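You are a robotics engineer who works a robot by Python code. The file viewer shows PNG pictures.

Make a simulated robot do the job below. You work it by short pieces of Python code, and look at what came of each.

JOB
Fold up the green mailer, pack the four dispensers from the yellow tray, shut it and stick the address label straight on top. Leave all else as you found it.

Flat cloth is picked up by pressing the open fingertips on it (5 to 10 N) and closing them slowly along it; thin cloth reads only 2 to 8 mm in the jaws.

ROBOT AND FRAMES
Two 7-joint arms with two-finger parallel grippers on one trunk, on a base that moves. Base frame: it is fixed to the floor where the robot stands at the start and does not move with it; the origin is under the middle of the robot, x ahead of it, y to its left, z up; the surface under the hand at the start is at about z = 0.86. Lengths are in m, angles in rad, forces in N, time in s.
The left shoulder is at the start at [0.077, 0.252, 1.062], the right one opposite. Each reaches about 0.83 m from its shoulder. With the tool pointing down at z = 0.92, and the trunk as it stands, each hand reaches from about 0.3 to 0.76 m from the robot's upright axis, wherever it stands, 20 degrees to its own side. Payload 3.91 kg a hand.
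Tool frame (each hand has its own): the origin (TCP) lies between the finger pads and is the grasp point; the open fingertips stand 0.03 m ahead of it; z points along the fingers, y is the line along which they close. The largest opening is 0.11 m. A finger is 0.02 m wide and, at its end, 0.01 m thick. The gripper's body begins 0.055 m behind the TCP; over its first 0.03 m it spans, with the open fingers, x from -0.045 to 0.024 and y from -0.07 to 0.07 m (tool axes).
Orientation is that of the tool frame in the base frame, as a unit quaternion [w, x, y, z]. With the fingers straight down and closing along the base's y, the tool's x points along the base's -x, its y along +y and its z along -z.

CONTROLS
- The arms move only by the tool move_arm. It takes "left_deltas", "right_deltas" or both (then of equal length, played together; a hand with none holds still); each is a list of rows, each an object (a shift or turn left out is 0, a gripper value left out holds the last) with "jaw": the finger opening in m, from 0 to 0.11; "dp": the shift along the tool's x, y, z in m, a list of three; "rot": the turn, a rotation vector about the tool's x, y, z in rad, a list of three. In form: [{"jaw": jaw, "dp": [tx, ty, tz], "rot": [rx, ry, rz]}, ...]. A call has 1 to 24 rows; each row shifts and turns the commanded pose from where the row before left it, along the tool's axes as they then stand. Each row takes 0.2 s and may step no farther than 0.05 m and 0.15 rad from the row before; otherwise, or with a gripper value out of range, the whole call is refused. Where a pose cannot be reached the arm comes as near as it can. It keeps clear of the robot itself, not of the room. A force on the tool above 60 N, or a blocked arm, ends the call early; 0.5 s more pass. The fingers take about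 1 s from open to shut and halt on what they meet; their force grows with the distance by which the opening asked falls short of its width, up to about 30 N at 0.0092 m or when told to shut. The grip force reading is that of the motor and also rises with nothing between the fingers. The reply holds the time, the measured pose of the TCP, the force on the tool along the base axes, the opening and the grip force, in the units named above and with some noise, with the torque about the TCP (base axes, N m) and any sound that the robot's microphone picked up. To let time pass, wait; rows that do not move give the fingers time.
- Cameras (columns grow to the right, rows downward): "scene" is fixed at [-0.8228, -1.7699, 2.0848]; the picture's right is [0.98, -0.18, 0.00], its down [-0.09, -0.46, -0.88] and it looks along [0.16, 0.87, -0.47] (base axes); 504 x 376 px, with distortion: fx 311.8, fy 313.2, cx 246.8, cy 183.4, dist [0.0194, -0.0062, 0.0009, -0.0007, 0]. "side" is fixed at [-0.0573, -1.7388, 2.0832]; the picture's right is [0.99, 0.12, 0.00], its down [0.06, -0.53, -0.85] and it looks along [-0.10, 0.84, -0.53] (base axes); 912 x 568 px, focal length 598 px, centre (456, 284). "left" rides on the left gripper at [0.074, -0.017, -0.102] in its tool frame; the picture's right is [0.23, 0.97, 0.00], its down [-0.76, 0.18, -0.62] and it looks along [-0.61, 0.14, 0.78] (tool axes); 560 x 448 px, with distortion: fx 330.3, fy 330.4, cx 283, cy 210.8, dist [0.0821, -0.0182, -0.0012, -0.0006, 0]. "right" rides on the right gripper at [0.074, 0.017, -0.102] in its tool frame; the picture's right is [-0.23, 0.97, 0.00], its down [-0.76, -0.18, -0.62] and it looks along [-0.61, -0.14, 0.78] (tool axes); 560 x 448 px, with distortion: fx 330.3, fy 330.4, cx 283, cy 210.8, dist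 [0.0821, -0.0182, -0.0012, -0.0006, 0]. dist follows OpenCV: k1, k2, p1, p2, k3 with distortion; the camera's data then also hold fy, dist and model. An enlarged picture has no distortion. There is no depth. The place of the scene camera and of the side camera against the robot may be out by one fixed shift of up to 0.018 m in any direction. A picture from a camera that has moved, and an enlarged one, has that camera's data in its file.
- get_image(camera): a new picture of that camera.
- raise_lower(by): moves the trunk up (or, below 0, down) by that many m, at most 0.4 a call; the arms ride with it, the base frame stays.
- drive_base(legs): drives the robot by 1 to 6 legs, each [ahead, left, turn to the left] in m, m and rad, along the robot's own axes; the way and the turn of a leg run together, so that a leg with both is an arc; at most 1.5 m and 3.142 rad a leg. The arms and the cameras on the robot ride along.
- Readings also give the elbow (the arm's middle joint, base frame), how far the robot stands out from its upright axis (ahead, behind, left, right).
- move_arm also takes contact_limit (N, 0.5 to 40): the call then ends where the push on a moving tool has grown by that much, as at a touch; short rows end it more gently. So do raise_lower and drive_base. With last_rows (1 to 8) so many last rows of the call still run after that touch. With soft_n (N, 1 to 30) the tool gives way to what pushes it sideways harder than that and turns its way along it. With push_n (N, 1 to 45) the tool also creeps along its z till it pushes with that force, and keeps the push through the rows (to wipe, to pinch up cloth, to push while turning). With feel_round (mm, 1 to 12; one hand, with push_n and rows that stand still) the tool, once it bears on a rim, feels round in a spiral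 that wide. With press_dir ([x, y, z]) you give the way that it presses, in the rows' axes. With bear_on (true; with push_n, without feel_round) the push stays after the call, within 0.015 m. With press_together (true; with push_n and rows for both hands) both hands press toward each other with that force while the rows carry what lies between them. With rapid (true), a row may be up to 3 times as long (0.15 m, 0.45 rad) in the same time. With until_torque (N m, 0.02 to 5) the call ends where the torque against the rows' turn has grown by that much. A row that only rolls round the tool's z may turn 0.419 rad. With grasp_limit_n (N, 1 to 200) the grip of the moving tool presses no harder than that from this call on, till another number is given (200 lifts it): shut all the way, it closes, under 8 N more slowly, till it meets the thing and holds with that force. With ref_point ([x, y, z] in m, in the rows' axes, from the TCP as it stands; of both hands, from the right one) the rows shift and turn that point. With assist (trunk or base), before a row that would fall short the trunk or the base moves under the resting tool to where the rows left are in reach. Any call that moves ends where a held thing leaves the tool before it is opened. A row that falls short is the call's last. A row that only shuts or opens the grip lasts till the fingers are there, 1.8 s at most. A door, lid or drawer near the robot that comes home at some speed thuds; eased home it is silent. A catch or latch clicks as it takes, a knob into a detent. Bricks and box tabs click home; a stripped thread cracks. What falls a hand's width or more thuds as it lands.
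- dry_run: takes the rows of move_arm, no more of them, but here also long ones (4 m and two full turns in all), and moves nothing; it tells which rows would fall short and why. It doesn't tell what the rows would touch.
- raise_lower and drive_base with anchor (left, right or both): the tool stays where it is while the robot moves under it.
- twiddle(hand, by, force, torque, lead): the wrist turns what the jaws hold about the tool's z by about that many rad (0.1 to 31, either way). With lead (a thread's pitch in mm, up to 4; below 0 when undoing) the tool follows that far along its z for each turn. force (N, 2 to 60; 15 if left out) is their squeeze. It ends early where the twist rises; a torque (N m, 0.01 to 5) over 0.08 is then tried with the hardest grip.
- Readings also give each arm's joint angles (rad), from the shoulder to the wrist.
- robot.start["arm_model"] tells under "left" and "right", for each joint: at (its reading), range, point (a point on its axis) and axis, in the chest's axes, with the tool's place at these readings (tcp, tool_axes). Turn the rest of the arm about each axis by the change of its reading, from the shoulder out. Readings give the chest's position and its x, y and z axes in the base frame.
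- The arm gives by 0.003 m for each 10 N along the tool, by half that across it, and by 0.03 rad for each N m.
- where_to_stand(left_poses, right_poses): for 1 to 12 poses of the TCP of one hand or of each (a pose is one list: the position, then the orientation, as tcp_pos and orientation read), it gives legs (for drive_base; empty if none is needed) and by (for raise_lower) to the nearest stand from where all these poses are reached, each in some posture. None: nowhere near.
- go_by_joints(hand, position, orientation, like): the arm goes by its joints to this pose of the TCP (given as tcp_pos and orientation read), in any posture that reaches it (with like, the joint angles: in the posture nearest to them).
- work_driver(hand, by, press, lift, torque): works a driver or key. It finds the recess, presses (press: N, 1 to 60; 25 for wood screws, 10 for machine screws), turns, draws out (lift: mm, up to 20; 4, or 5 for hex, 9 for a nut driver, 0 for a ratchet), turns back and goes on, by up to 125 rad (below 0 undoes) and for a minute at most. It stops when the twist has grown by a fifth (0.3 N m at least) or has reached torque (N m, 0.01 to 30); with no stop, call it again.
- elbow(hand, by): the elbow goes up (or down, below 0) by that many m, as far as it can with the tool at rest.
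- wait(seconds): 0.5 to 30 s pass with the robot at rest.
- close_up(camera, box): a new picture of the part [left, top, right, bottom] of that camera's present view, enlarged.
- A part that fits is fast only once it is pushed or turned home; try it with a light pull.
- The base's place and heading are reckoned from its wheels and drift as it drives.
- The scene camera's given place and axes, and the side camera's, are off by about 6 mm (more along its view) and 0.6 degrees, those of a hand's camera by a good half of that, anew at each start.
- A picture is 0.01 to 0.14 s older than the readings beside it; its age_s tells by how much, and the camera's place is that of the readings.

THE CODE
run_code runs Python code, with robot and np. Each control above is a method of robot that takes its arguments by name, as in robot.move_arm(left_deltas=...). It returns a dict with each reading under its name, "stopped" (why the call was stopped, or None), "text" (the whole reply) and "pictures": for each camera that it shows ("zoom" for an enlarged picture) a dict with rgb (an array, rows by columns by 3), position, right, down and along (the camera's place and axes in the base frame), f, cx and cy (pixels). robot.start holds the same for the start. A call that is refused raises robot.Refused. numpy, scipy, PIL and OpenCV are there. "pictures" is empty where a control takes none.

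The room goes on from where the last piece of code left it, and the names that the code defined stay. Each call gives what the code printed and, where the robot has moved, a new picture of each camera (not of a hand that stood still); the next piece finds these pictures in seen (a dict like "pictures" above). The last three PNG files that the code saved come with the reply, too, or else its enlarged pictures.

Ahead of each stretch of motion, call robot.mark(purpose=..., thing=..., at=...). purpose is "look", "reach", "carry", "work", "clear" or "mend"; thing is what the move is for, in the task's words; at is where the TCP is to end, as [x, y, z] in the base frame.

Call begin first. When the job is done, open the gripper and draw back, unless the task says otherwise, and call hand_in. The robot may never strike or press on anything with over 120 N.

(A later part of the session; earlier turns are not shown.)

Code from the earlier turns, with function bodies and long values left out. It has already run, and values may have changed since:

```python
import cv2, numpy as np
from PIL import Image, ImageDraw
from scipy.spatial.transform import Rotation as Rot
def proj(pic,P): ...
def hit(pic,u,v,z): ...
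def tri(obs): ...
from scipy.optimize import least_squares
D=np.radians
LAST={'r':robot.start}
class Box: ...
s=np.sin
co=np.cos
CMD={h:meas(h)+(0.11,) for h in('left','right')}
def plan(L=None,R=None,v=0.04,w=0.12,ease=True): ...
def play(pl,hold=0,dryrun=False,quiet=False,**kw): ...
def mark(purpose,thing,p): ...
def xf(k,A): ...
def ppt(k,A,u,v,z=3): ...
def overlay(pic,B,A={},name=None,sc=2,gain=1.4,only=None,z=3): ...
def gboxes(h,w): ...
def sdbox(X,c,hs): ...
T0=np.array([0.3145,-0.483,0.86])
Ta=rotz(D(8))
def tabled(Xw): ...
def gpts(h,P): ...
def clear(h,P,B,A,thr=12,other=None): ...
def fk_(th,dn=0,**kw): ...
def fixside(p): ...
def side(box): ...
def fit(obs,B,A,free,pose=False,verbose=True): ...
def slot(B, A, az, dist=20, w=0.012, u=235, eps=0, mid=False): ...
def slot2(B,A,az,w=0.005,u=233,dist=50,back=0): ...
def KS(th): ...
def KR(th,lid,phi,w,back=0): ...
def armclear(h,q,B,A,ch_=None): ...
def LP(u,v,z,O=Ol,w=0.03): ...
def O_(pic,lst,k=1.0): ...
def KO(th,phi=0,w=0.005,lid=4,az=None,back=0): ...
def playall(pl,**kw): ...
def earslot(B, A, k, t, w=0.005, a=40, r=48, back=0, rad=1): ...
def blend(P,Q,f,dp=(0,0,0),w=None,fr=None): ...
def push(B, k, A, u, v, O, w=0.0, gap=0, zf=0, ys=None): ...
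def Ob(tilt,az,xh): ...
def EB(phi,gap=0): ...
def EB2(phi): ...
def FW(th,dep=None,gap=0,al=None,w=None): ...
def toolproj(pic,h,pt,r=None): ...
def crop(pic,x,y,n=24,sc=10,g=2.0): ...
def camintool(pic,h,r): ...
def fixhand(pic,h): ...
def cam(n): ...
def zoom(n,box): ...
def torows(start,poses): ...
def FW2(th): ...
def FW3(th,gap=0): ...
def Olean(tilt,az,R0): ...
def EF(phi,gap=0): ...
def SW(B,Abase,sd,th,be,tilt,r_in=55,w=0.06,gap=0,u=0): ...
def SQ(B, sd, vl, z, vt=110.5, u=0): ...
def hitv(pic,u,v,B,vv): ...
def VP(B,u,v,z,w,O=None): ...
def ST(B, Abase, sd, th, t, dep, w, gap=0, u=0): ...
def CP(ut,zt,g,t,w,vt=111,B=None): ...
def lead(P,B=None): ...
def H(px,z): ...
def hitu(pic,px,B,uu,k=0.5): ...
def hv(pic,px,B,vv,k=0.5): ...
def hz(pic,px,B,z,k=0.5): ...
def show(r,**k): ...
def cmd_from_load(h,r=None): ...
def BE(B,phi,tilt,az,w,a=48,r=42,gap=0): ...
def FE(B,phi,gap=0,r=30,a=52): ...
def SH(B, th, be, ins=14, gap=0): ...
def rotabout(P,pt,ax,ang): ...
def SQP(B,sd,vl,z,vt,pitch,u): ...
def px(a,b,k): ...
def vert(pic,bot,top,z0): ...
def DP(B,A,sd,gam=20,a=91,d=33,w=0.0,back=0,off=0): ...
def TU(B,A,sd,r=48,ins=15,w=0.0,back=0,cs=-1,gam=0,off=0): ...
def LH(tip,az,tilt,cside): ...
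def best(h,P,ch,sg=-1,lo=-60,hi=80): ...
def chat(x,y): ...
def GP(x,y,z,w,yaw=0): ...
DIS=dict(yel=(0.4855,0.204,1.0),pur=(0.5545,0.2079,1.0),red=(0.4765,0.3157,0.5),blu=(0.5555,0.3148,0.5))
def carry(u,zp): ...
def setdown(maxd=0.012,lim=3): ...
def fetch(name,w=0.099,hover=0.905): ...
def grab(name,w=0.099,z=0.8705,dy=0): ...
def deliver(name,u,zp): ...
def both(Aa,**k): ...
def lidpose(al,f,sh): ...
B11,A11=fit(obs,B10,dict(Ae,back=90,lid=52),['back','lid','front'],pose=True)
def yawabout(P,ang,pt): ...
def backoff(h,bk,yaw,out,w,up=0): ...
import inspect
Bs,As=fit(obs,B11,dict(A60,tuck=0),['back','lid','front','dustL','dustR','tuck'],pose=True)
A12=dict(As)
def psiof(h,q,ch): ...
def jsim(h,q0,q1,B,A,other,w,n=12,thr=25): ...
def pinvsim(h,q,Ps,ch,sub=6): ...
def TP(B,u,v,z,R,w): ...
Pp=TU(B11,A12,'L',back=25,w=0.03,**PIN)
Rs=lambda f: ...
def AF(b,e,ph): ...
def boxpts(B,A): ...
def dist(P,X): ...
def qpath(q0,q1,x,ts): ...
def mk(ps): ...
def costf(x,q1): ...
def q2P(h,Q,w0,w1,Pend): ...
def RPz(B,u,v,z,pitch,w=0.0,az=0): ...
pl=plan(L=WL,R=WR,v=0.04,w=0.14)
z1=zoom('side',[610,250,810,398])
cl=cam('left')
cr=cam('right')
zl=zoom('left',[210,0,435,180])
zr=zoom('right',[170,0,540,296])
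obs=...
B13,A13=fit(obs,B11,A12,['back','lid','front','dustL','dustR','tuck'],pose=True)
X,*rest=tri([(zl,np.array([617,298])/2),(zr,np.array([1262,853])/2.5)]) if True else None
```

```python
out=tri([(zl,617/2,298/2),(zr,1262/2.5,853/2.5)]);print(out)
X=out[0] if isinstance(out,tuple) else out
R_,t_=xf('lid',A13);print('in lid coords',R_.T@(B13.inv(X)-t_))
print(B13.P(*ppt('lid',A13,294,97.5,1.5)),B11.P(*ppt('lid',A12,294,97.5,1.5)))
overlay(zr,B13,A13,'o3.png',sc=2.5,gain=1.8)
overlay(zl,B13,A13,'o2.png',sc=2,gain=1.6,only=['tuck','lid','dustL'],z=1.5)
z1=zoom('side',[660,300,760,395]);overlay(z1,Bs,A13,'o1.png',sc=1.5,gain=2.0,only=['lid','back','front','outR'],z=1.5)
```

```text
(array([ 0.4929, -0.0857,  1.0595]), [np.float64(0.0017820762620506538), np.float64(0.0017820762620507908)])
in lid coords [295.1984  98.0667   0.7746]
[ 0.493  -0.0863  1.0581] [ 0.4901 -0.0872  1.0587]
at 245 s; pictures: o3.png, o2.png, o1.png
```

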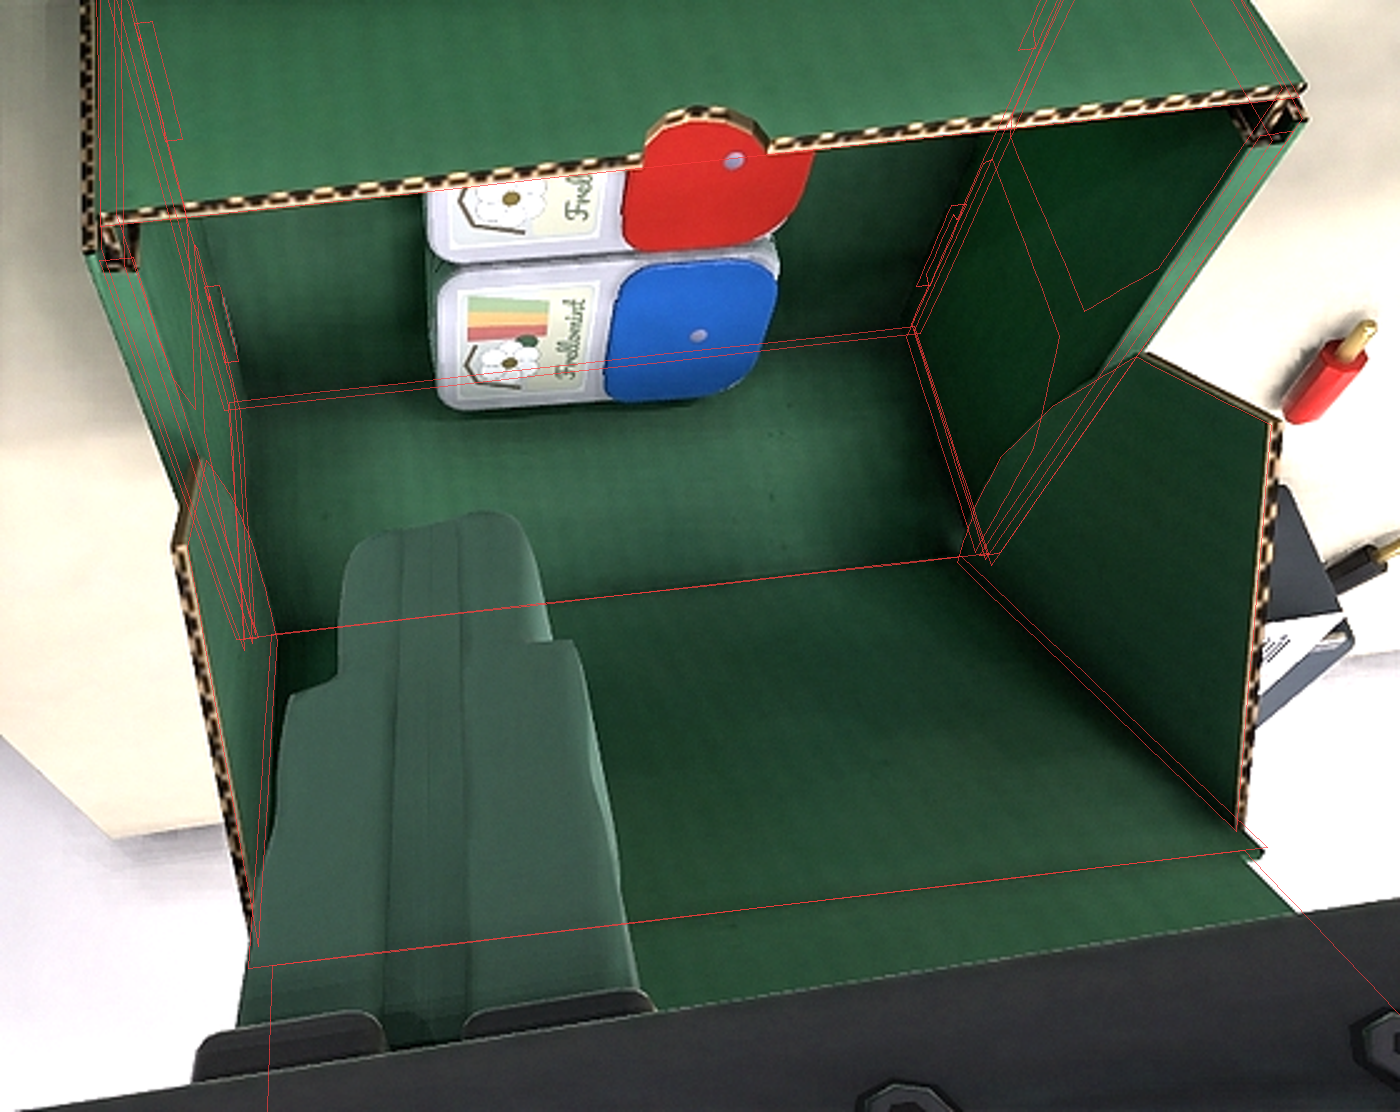

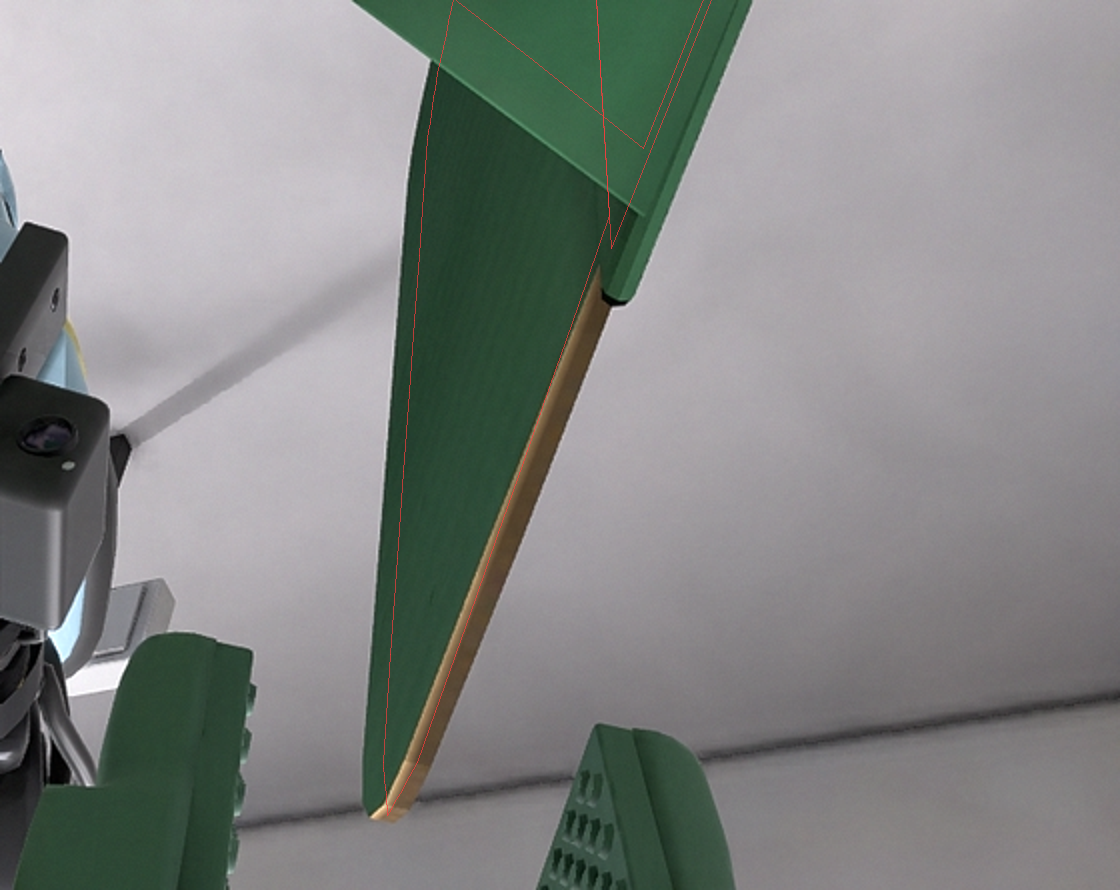

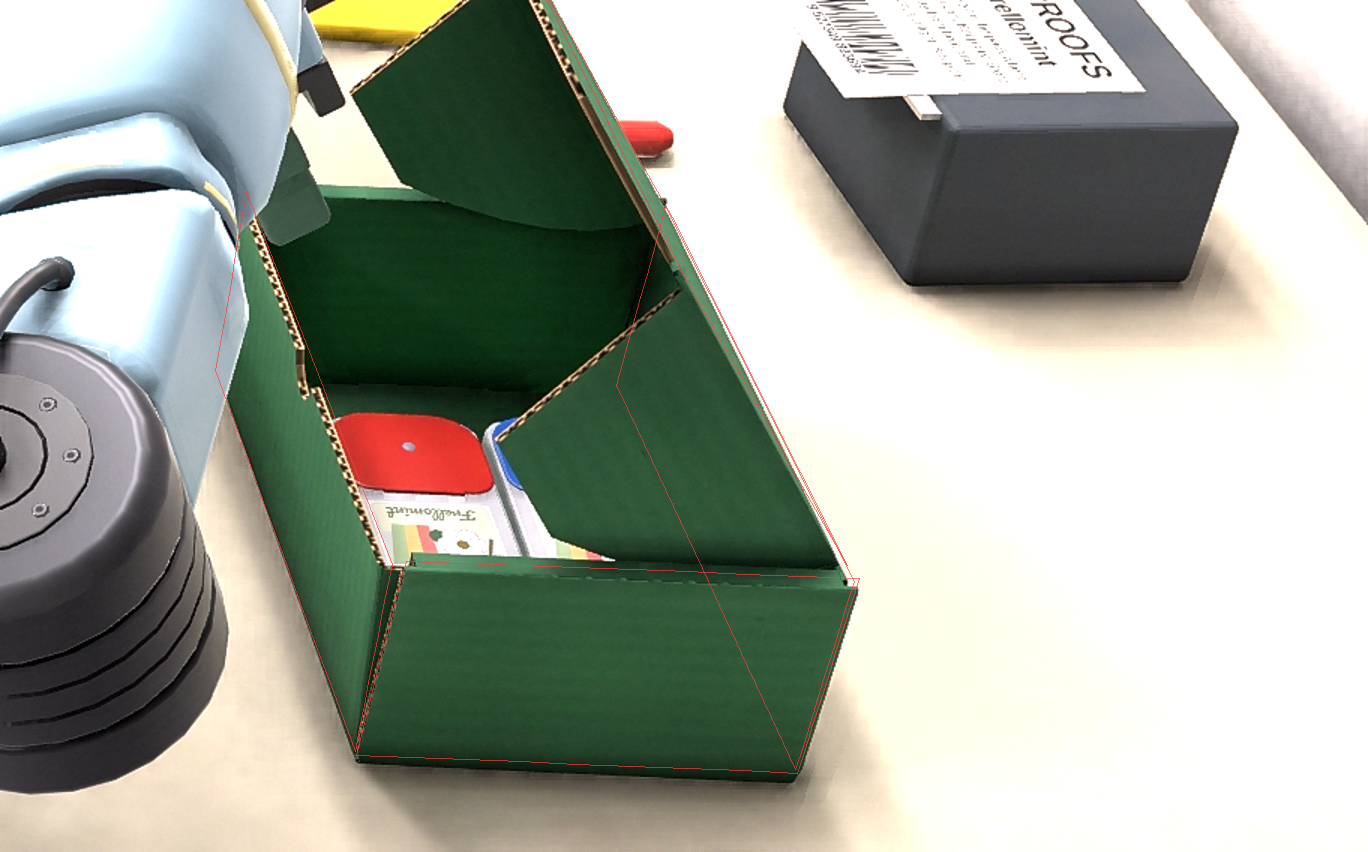

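```python
BL=Box(B13.c+B13.R@np.array([-co(D(56)),0,s(D(56))])*0.002,B13.yaw)
def AF(b,e,ph): return dict(A13,back=b,lid=180-b-e,tuck=ph,dustL=88.5,dustR=89)
PIN=dict(r=53,ins=12,cs=-1,gam=-15)
Pg=TU(BL,A13,'L',w=0.016,**PIN)
mark('reach','tuck flap of the green mailer',Pg[0])
pl=plan(L=[Pg],v=0.014);pl['left']+=[Pg,(Pg[0],Pg[1],0.0)]
r=play(pl,grasp_limit_n=28)
zl=zoom('left',[170,0,450,224]);overlay(zl,BL,A13,'o2.png',sc=2,gain=1.6,only=['tuck','lid','dustL'],z=1.5)
```

```text
t 246.5 stopped: None
  left [0.4645, -0.0763, 1.0965] [0.0, -1.0, 1.2] [0.06, -0.13, 0.02] 0.0021 30.2 [2.025, 0.728, -1.407, 1.431, 0.124, 0.958, 0.934]
  right [0.3786, -0.249, 1.0721] [0.4, -0.6, 0.0] [-0.02, -0.02, -0.01] 0.0 22.4 [2.414, 0.531, -1.312, 1.983, 1.454, -1.663, 1.216]
  >> left joints allow a turn about the tool's z of: [4.712, -2.443]
  err left [-2.9 -1.1 -1.7] [-0.1  0.   0.2]
at 247 s; pictures: scene, left, side, o2.png
```

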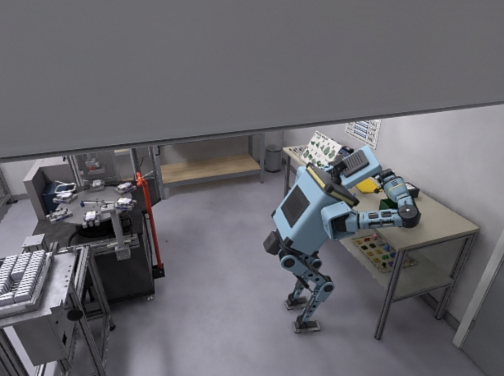

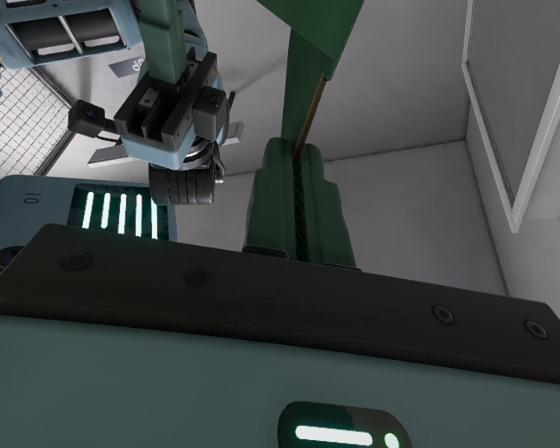

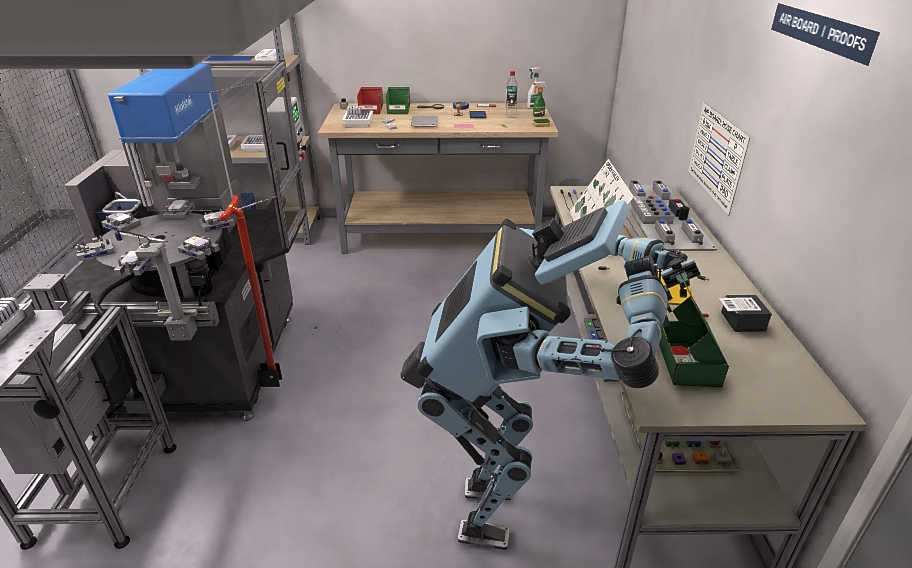

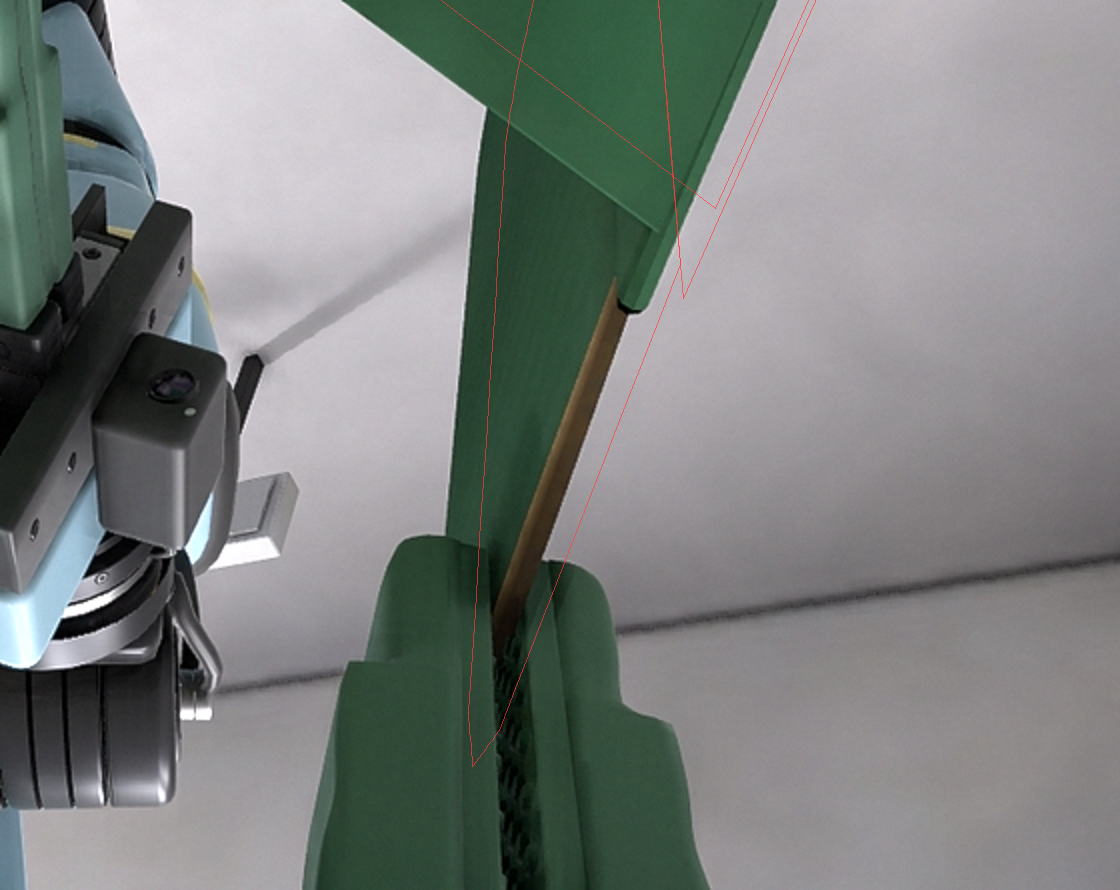

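```python
FOLD=[(88.5,55.5,12),(87.5,54.5,35),(87.5,51,62),(87.5,45,86),(87.5,39.5,98),(87.5,35,101)]
WF=[TU(BL,AF(*f),'L',w=0.0,**PIN) for f in FOLD]
for f,P in zip(FOLD,WF): print(f,ppt('tuck',AF(*f),369,0,1.5).round(),clear('left',P,BL,AF(*f),8),'|',clear('right',CMD['right'],BL,AF(*f),25,P))
mark('work','tuck flap of the green mailer',WF[-1][0])
pl=plan(L=WF,v=0.02,w=0.11);print(len(pl['left']))
r=play(pl,hold=1)
An=AF(*FOLD[-1])
zr=zoom('right',[170,0,540,296]);overlay(zr,BL,An,'o3.png',sc=2.5,gain=1.8,only=['tuck','front','lid'],z=1.5)
cl=cam('left');overlay(cl,BL,An,'o2.png',sc=2,gain=1.6,only=['tuck','lid','dustL','front'],z=1.5)
z1=zoom('side',[650,295,750,395]);overlay(z1,Bs,An,'o1.png',sc=1.5,gain=2.0,only=['lid','back','front','outR','tuck'],z=1.5)
```

```text
(88.5, 55.5, 12) [-58.   0. 250.] f+/tuck -2, f-/tuck -2 | 
(87.5, 54.5, 35) [-75.   0. 222.] f+/tuck -2, f-/tuck -2 | 
(87.5, 51, 62) [-85.   0. 177.] f+/tuck -2, f-/tuck -2 | f+/tuck 23, f-/tuck 22
(87.5, 45, 86) [-78.   0. 133.] f+/tuck -2, f-/tuck -2, f-/dustL 6 | 
(87.5, 39.5, 98) [-70.   0. 108.] f+/tuck -2, f-/tuck -2, f-/dustL -2 | 
(87.5, 35, 101) [-68.   0.  95.] f+/tuck -2, f-/tuck -2, f-/dustL -2 | 
21
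t 251.2 stopped: None
  left [0.4413, -0.075, 0.9812] [0.3, 0.5, 0.0] [0.11, 0.11, 0.02] 0.0021 29.7 [1.791, 0.763, -1.15, 1.587, -0.682, 0.965, -0.742]
  right [0.3786, -0.2491, 1.0721] [-0.2, 0.6, 0.0] [0.0, 0.01, 0.0] 0.0 22.2 [2.417, 0.529, -1.311, 1.981, 1.457, -1.665, 1.215]
  >> left joints allow a turn about the tool's z of: [2.443, -4.712] | heard: thud
  err left [ 0.5  1.7 -1.8] [ 0.3 -0.1 -0.2]
at 251 s; pictures: scene, left, side, o3.png, o2.png, o1.png
```

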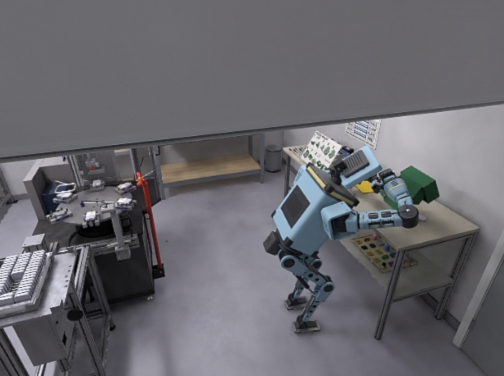

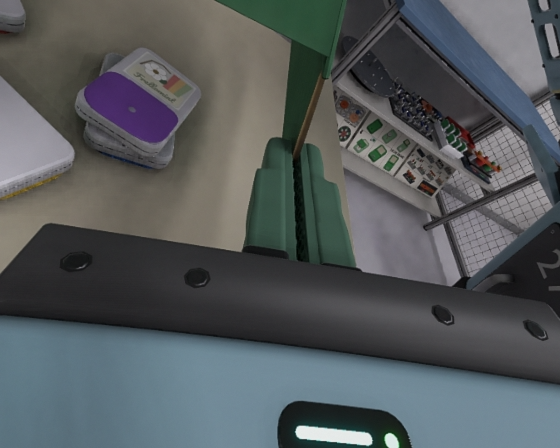

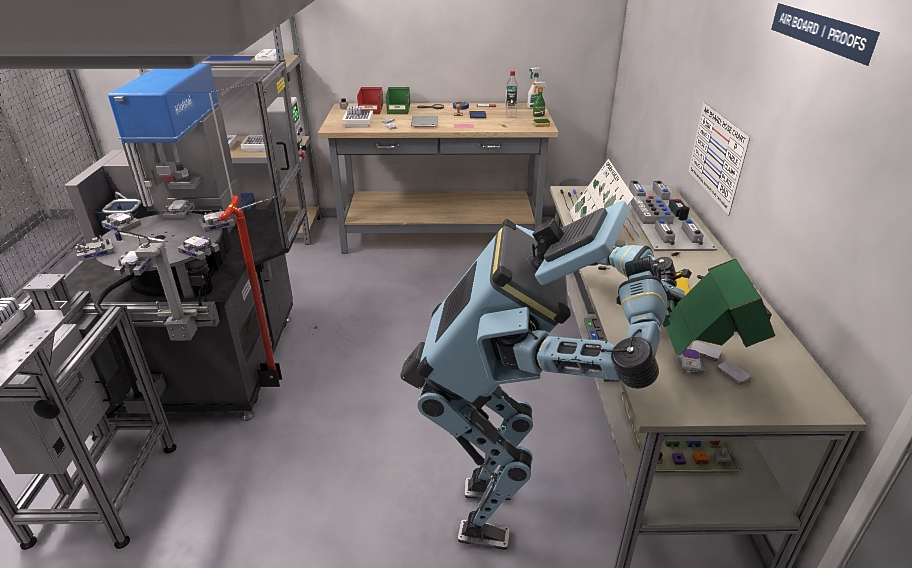

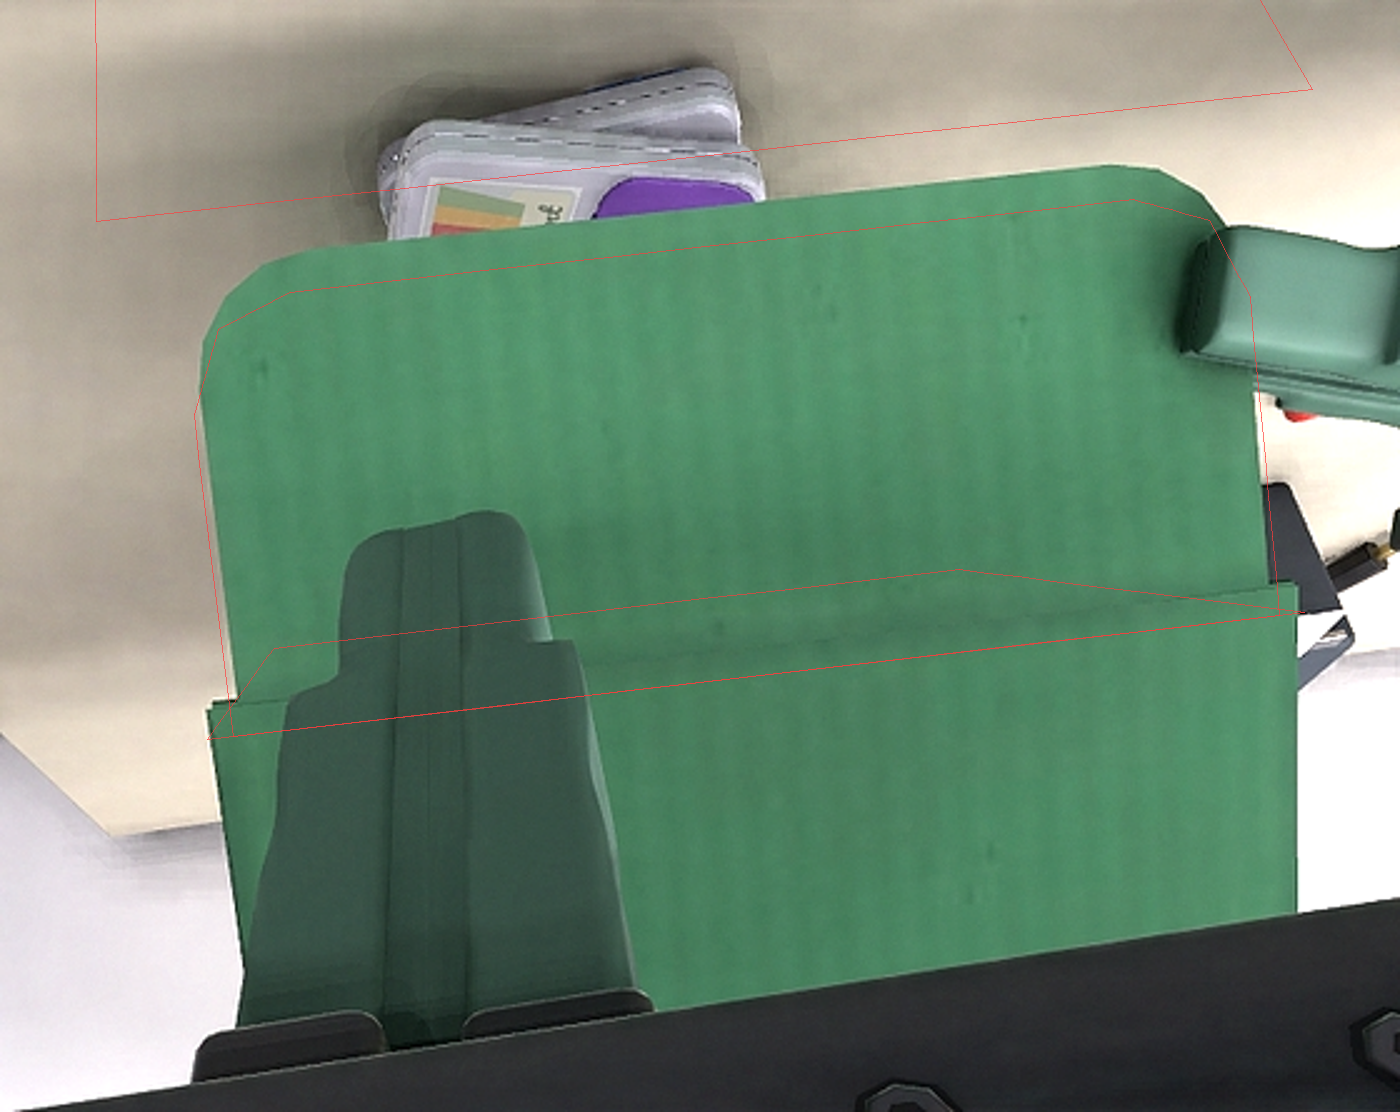

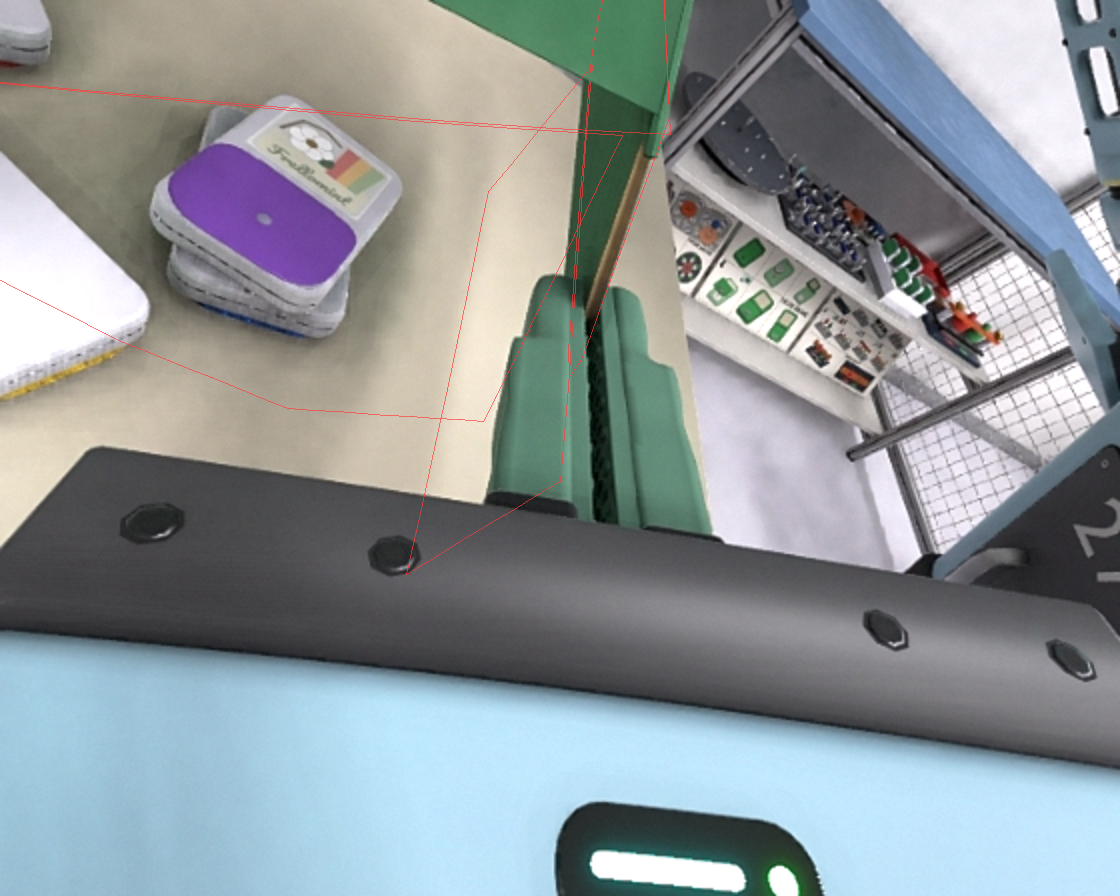

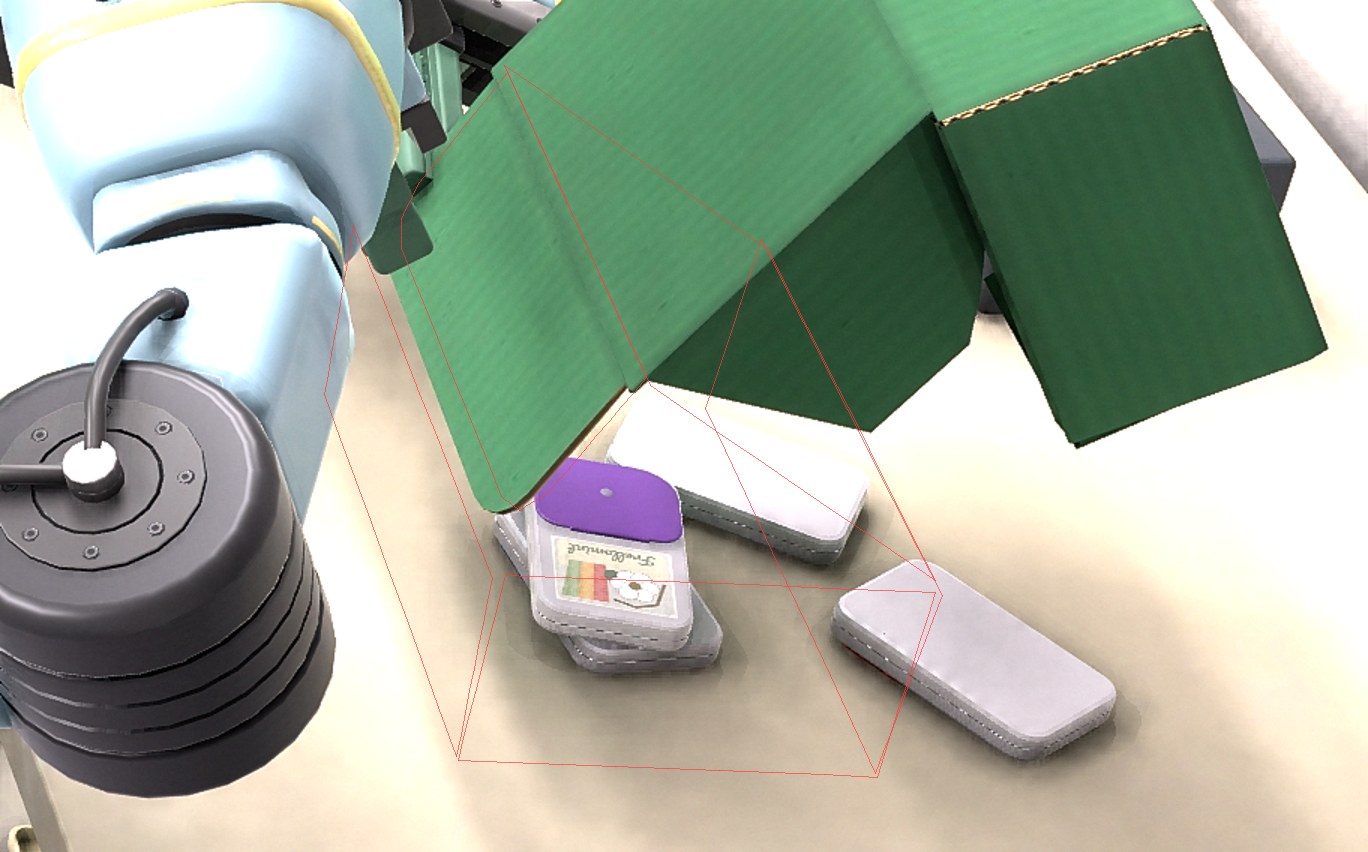

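```python
zs1=zoom('side',[640,245,800,400]);zs2=zoom('side',[665,330,765,392]);zc=zoom('scene',[370,150,470,240])
Image.fromarray(np.clip(zs1['rgb']*1.4,0,255).astype(np.uint8)).resize((1368,852),Image.BICUBIC).save('a.png')
Image.fromarray(zs2['rgb']).resize((1368,852),Image.BICUBIC).save('b.png')
Image.fromarray(np.clip(zc['rgb']*1.4,0,255).astype(np.uint8)).resize((1008,752),Image.BICUBIC).save('c.png')
print(T0,Ta);sd=cam('side')
for uv in[(642,427),(864,425),(552,186),(680,186)]: print(uv,hit(sd,*uv,0.8595))
print(LAST['r']['robot x, y, heading'],LAST['r']['stands out'],LAST['r']['trunk travel left (down, up)'])
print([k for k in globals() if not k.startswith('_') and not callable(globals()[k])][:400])
```

```text
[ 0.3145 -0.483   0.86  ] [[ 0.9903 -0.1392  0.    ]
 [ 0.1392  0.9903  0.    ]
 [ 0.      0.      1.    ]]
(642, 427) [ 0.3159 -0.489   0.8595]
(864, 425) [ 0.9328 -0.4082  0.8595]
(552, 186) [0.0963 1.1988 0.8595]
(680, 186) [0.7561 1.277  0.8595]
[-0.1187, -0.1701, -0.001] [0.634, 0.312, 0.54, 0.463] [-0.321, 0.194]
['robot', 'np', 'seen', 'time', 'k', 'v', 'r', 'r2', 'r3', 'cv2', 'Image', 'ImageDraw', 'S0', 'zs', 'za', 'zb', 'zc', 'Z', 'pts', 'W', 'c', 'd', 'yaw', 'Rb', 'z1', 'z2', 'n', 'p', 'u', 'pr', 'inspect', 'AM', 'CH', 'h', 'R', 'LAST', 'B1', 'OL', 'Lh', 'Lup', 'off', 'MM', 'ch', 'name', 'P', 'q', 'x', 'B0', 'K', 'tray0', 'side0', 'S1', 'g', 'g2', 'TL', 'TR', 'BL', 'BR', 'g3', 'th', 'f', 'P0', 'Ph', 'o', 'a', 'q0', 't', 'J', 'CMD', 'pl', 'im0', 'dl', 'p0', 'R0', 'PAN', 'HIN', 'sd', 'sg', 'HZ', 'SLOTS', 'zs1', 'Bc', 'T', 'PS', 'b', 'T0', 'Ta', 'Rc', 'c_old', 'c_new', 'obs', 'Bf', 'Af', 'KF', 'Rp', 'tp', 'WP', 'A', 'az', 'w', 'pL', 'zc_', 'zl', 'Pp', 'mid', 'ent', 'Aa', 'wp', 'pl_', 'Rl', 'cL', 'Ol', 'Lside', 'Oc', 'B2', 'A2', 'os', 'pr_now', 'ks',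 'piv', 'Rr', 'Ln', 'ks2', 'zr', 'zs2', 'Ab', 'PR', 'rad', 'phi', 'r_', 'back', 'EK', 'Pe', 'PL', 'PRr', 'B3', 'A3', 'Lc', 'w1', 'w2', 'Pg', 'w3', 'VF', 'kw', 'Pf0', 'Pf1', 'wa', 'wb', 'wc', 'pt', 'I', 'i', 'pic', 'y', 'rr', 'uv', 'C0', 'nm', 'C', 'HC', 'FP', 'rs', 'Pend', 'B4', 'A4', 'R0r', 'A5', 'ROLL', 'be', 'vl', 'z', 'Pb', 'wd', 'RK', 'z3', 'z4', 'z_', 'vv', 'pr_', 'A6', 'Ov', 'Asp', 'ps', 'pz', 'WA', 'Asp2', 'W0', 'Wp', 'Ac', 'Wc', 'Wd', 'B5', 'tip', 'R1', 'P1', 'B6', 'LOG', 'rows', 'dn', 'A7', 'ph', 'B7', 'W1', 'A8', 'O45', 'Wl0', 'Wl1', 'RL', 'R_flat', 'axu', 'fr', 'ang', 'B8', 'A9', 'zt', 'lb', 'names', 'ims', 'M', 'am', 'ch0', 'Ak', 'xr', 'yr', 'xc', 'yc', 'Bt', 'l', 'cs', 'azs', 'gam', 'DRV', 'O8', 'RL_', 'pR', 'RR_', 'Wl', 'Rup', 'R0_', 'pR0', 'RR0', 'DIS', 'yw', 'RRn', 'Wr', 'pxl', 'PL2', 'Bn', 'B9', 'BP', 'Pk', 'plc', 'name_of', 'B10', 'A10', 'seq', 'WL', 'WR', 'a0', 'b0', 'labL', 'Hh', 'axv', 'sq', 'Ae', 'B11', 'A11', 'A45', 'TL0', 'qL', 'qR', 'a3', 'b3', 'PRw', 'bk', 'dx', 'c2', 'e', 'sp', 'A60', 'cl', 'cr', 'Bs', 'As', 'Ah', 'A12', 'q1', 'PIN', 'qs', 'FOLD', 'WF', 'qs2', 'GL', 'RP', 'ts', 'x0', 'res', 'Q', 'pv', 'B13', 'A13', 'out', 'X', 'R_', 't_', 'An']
at 251 s; pictures: a.png, b.png, c.png
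```

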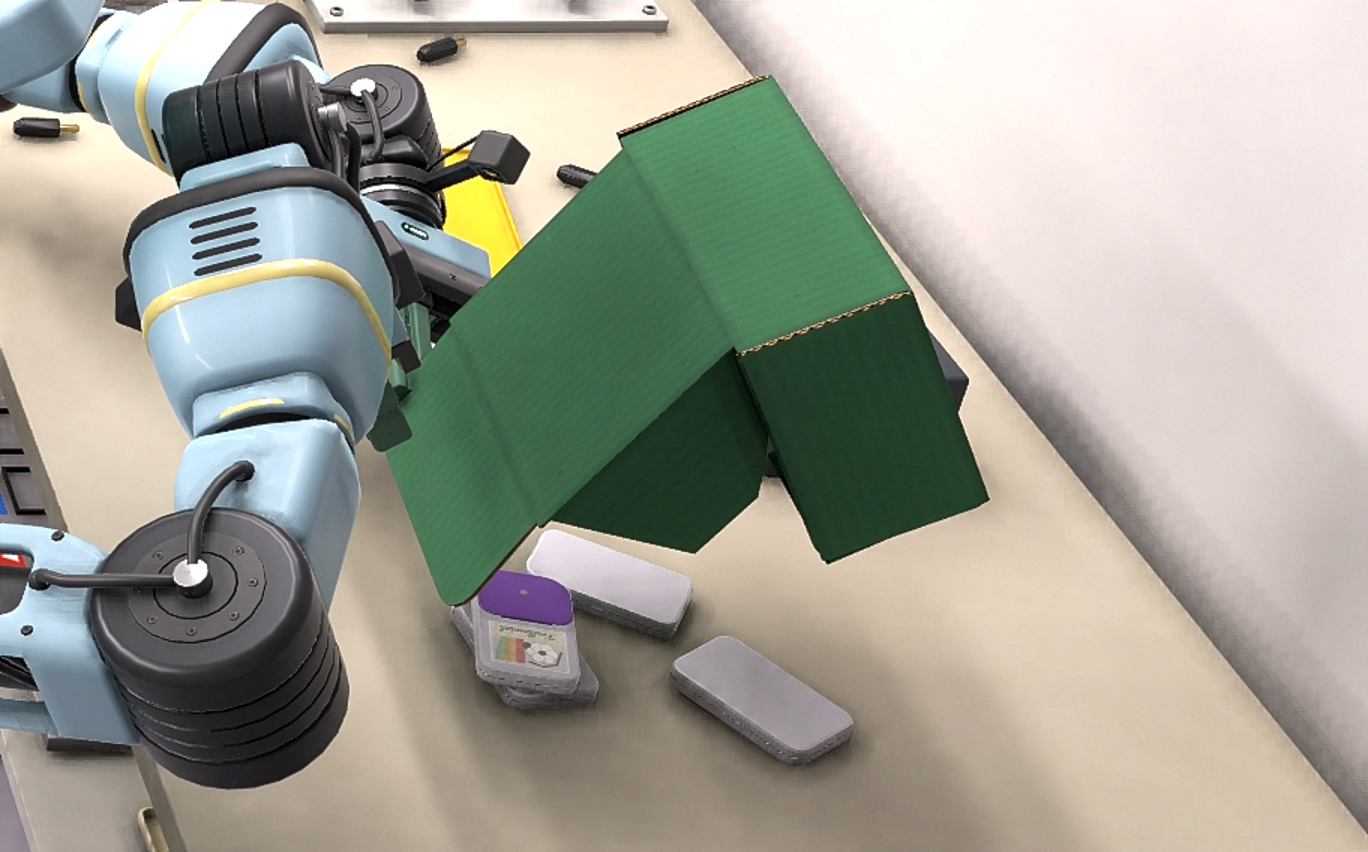

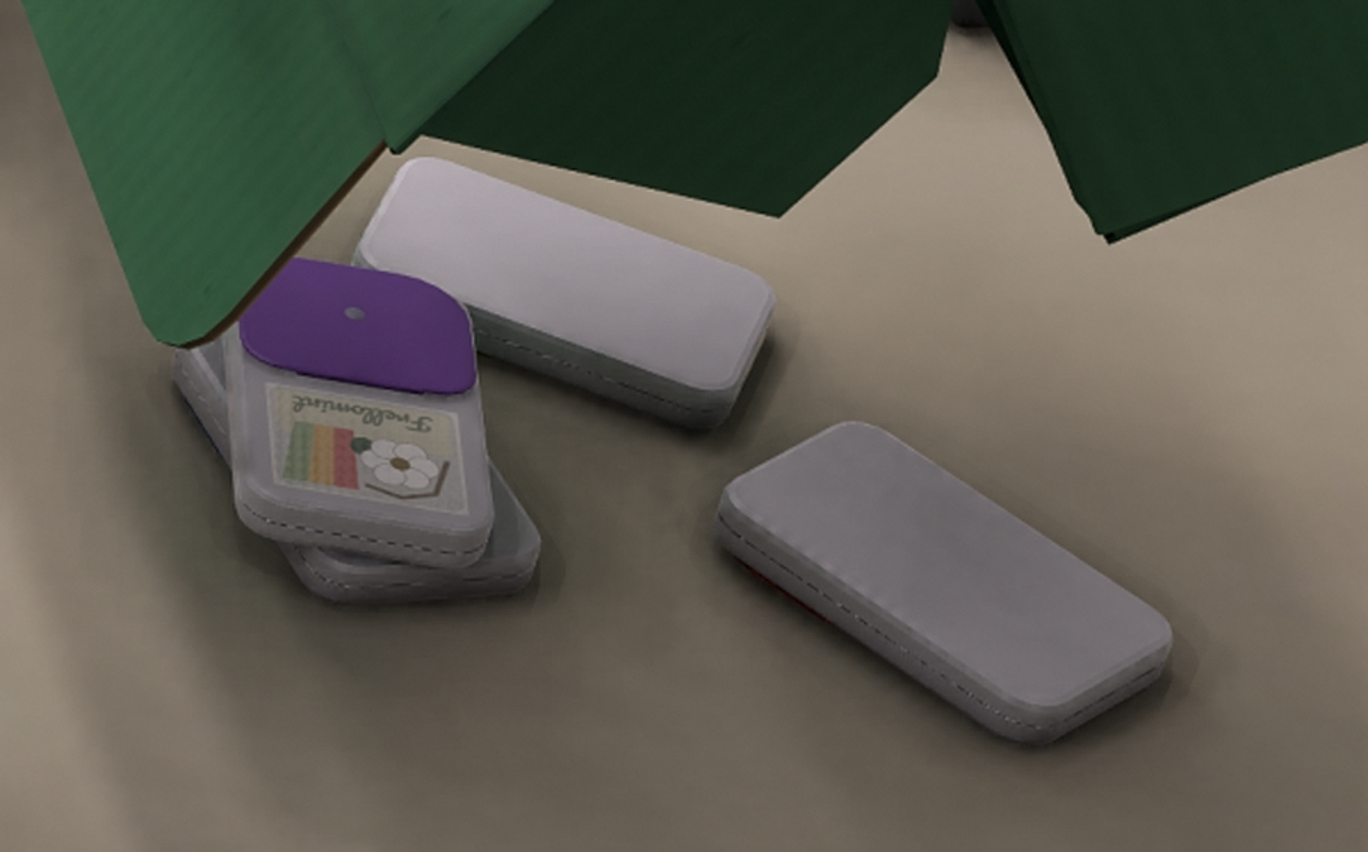

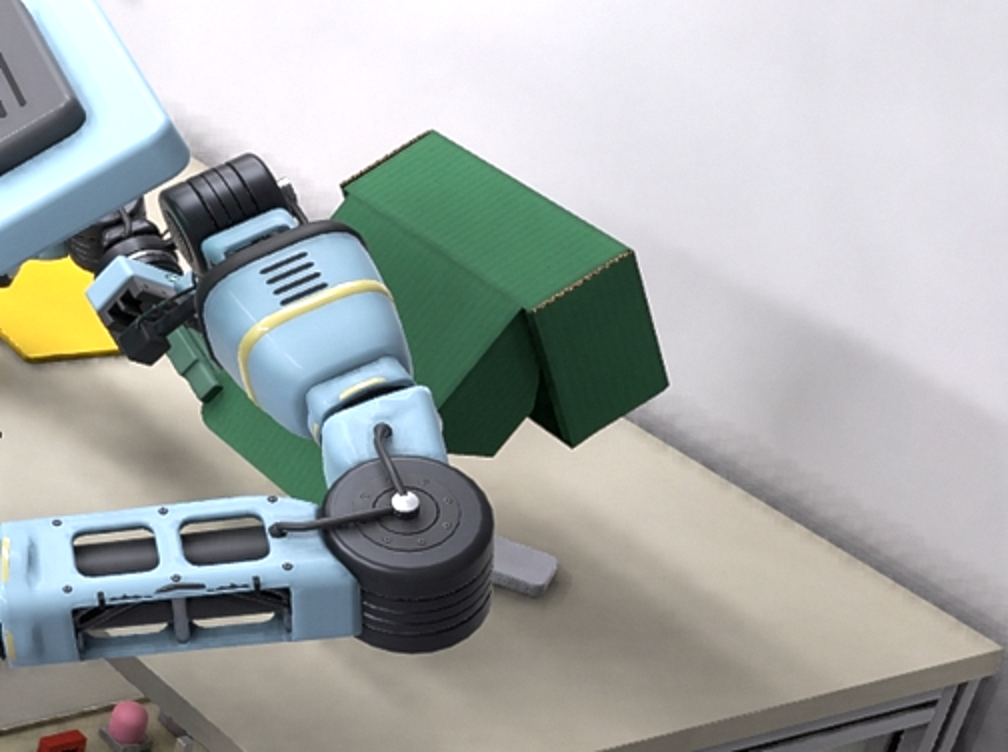

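```python
print(DIS);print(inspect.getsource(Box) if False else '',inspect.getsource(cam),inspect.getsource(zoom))
class Box3:
    def __init__(s_,c,R): s_.c=np.array(c,float);s_.R=np.array(R);s_.yaw=np.arctan2(R[1,0],R[0,0])
    def P(s_,u,v,z): return s_.c+s_.R@np.array([u,v,z])/1000
    def inv(s_,p): return s_.R.T@(np.array(p)-s_.c)*1000
def box_from_tuck(Rt,tt,A):
    R,t=xf('tuck',A);Rb=Rt@R.T;return Box3(tt-Rb@t/1000,Rb)
def tuck_of(B,A):
    R,t=xf('tuck',A);return B.R@R,B.c+B.R@t/1000
def shifted(pic,d): q=dict(pic);q['position']=np.array(pic['position'])+np.array(d);return q
DS=B13.c-Bs.c;print('side offset',DS)
zs1s=shifted(zs1,DS)
obs=O_(zs1s,[('base',(73,-108.5,0),(909,293)),('base',(-73,-108.5,0),(989,498)),('base',(-73,-108.5,86),(828,562)),('base',(73,-108.5,86),(738,354)),('base',(73,108.5,0),(770,76)),('base',(73,108.5,86),(619,135)),('lid',(294,-97.5,1.5),(541,527)),('lid',(294,97.5,0),(451,322)),('dustR',(261,-170,0),(696,552)),('dustR',(215,-170,0),(758,496))],1/1.5)
obs+=O_(zr,[('lid',(294,-97.5,0),(208,703)),('lid',(294,97.5,0),(1297,582)),('tuck',(369,74,0),(1115,165)),('tuck',(369,-74,0),(310,250))],1/2.5)
Rt0,tt0=tuck_of(BL,An);piv=BL.P(*ppt('tuck',An,347,81,1.5))
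def un(x):
    Q=Rot.from_rotvec(x[3:6]/100).as_matrix();A=dict(A13,tuck=x[6],lid=x[7],back=x[8],dustR=x[9])
    return box_from_tuck(Q@Rt0,piv+Q@(tt0-piv)+x[:3]/1000,A),A
def f(x):
    B,A=un(x);o=[]
    for pic,k,pt,uv in obs:
        X=B.P(*ppt(k,A,*pt));o+=list((proj(pic,X)-uv)*np.linalg.norm(X-pic['position'])/pic['f']*1000)
    return np.r_[o,x[:3]*0.3,(x[8]-90)*0.3]
rs=least_squares(f,np.r_[np.zeros(6),10,30,90,88.],loss='soft_l1',f_scale=1.5);print(rs.x.round(1),rs.fun.round(1))
Bair,Aair=un(rs.x);print(Bair.c,np.degrees(Rot.from_matrix(Bair.R).as_rotvec()))
overlay(zs1s,Bair,Aair,'a.png',sc=1.5,gain=1.6,z=1.5)
```

```text
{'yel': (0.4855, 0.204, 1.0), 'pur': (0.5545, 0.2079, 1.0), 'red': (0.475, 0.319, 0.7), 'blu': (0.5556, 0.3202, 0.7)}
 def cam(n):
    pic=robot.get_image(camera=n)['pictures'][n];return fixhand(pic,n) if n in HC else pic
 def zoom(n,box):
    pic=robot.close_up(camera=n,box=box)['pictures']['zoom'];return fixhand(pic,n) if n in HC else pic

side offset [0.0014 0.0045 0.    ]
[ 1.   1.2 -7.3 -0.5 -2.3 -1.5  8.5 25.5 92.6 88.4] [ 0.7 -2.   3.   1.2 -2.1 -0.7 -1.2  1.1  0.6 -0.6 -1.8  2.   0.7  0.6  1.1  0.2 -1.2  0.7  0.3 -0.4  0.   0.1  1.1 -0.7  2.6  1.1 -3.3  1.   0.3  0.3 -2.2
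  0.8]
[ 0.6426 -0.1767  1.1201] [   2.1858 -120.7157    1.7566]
at 251 s; pictures: a.png
```

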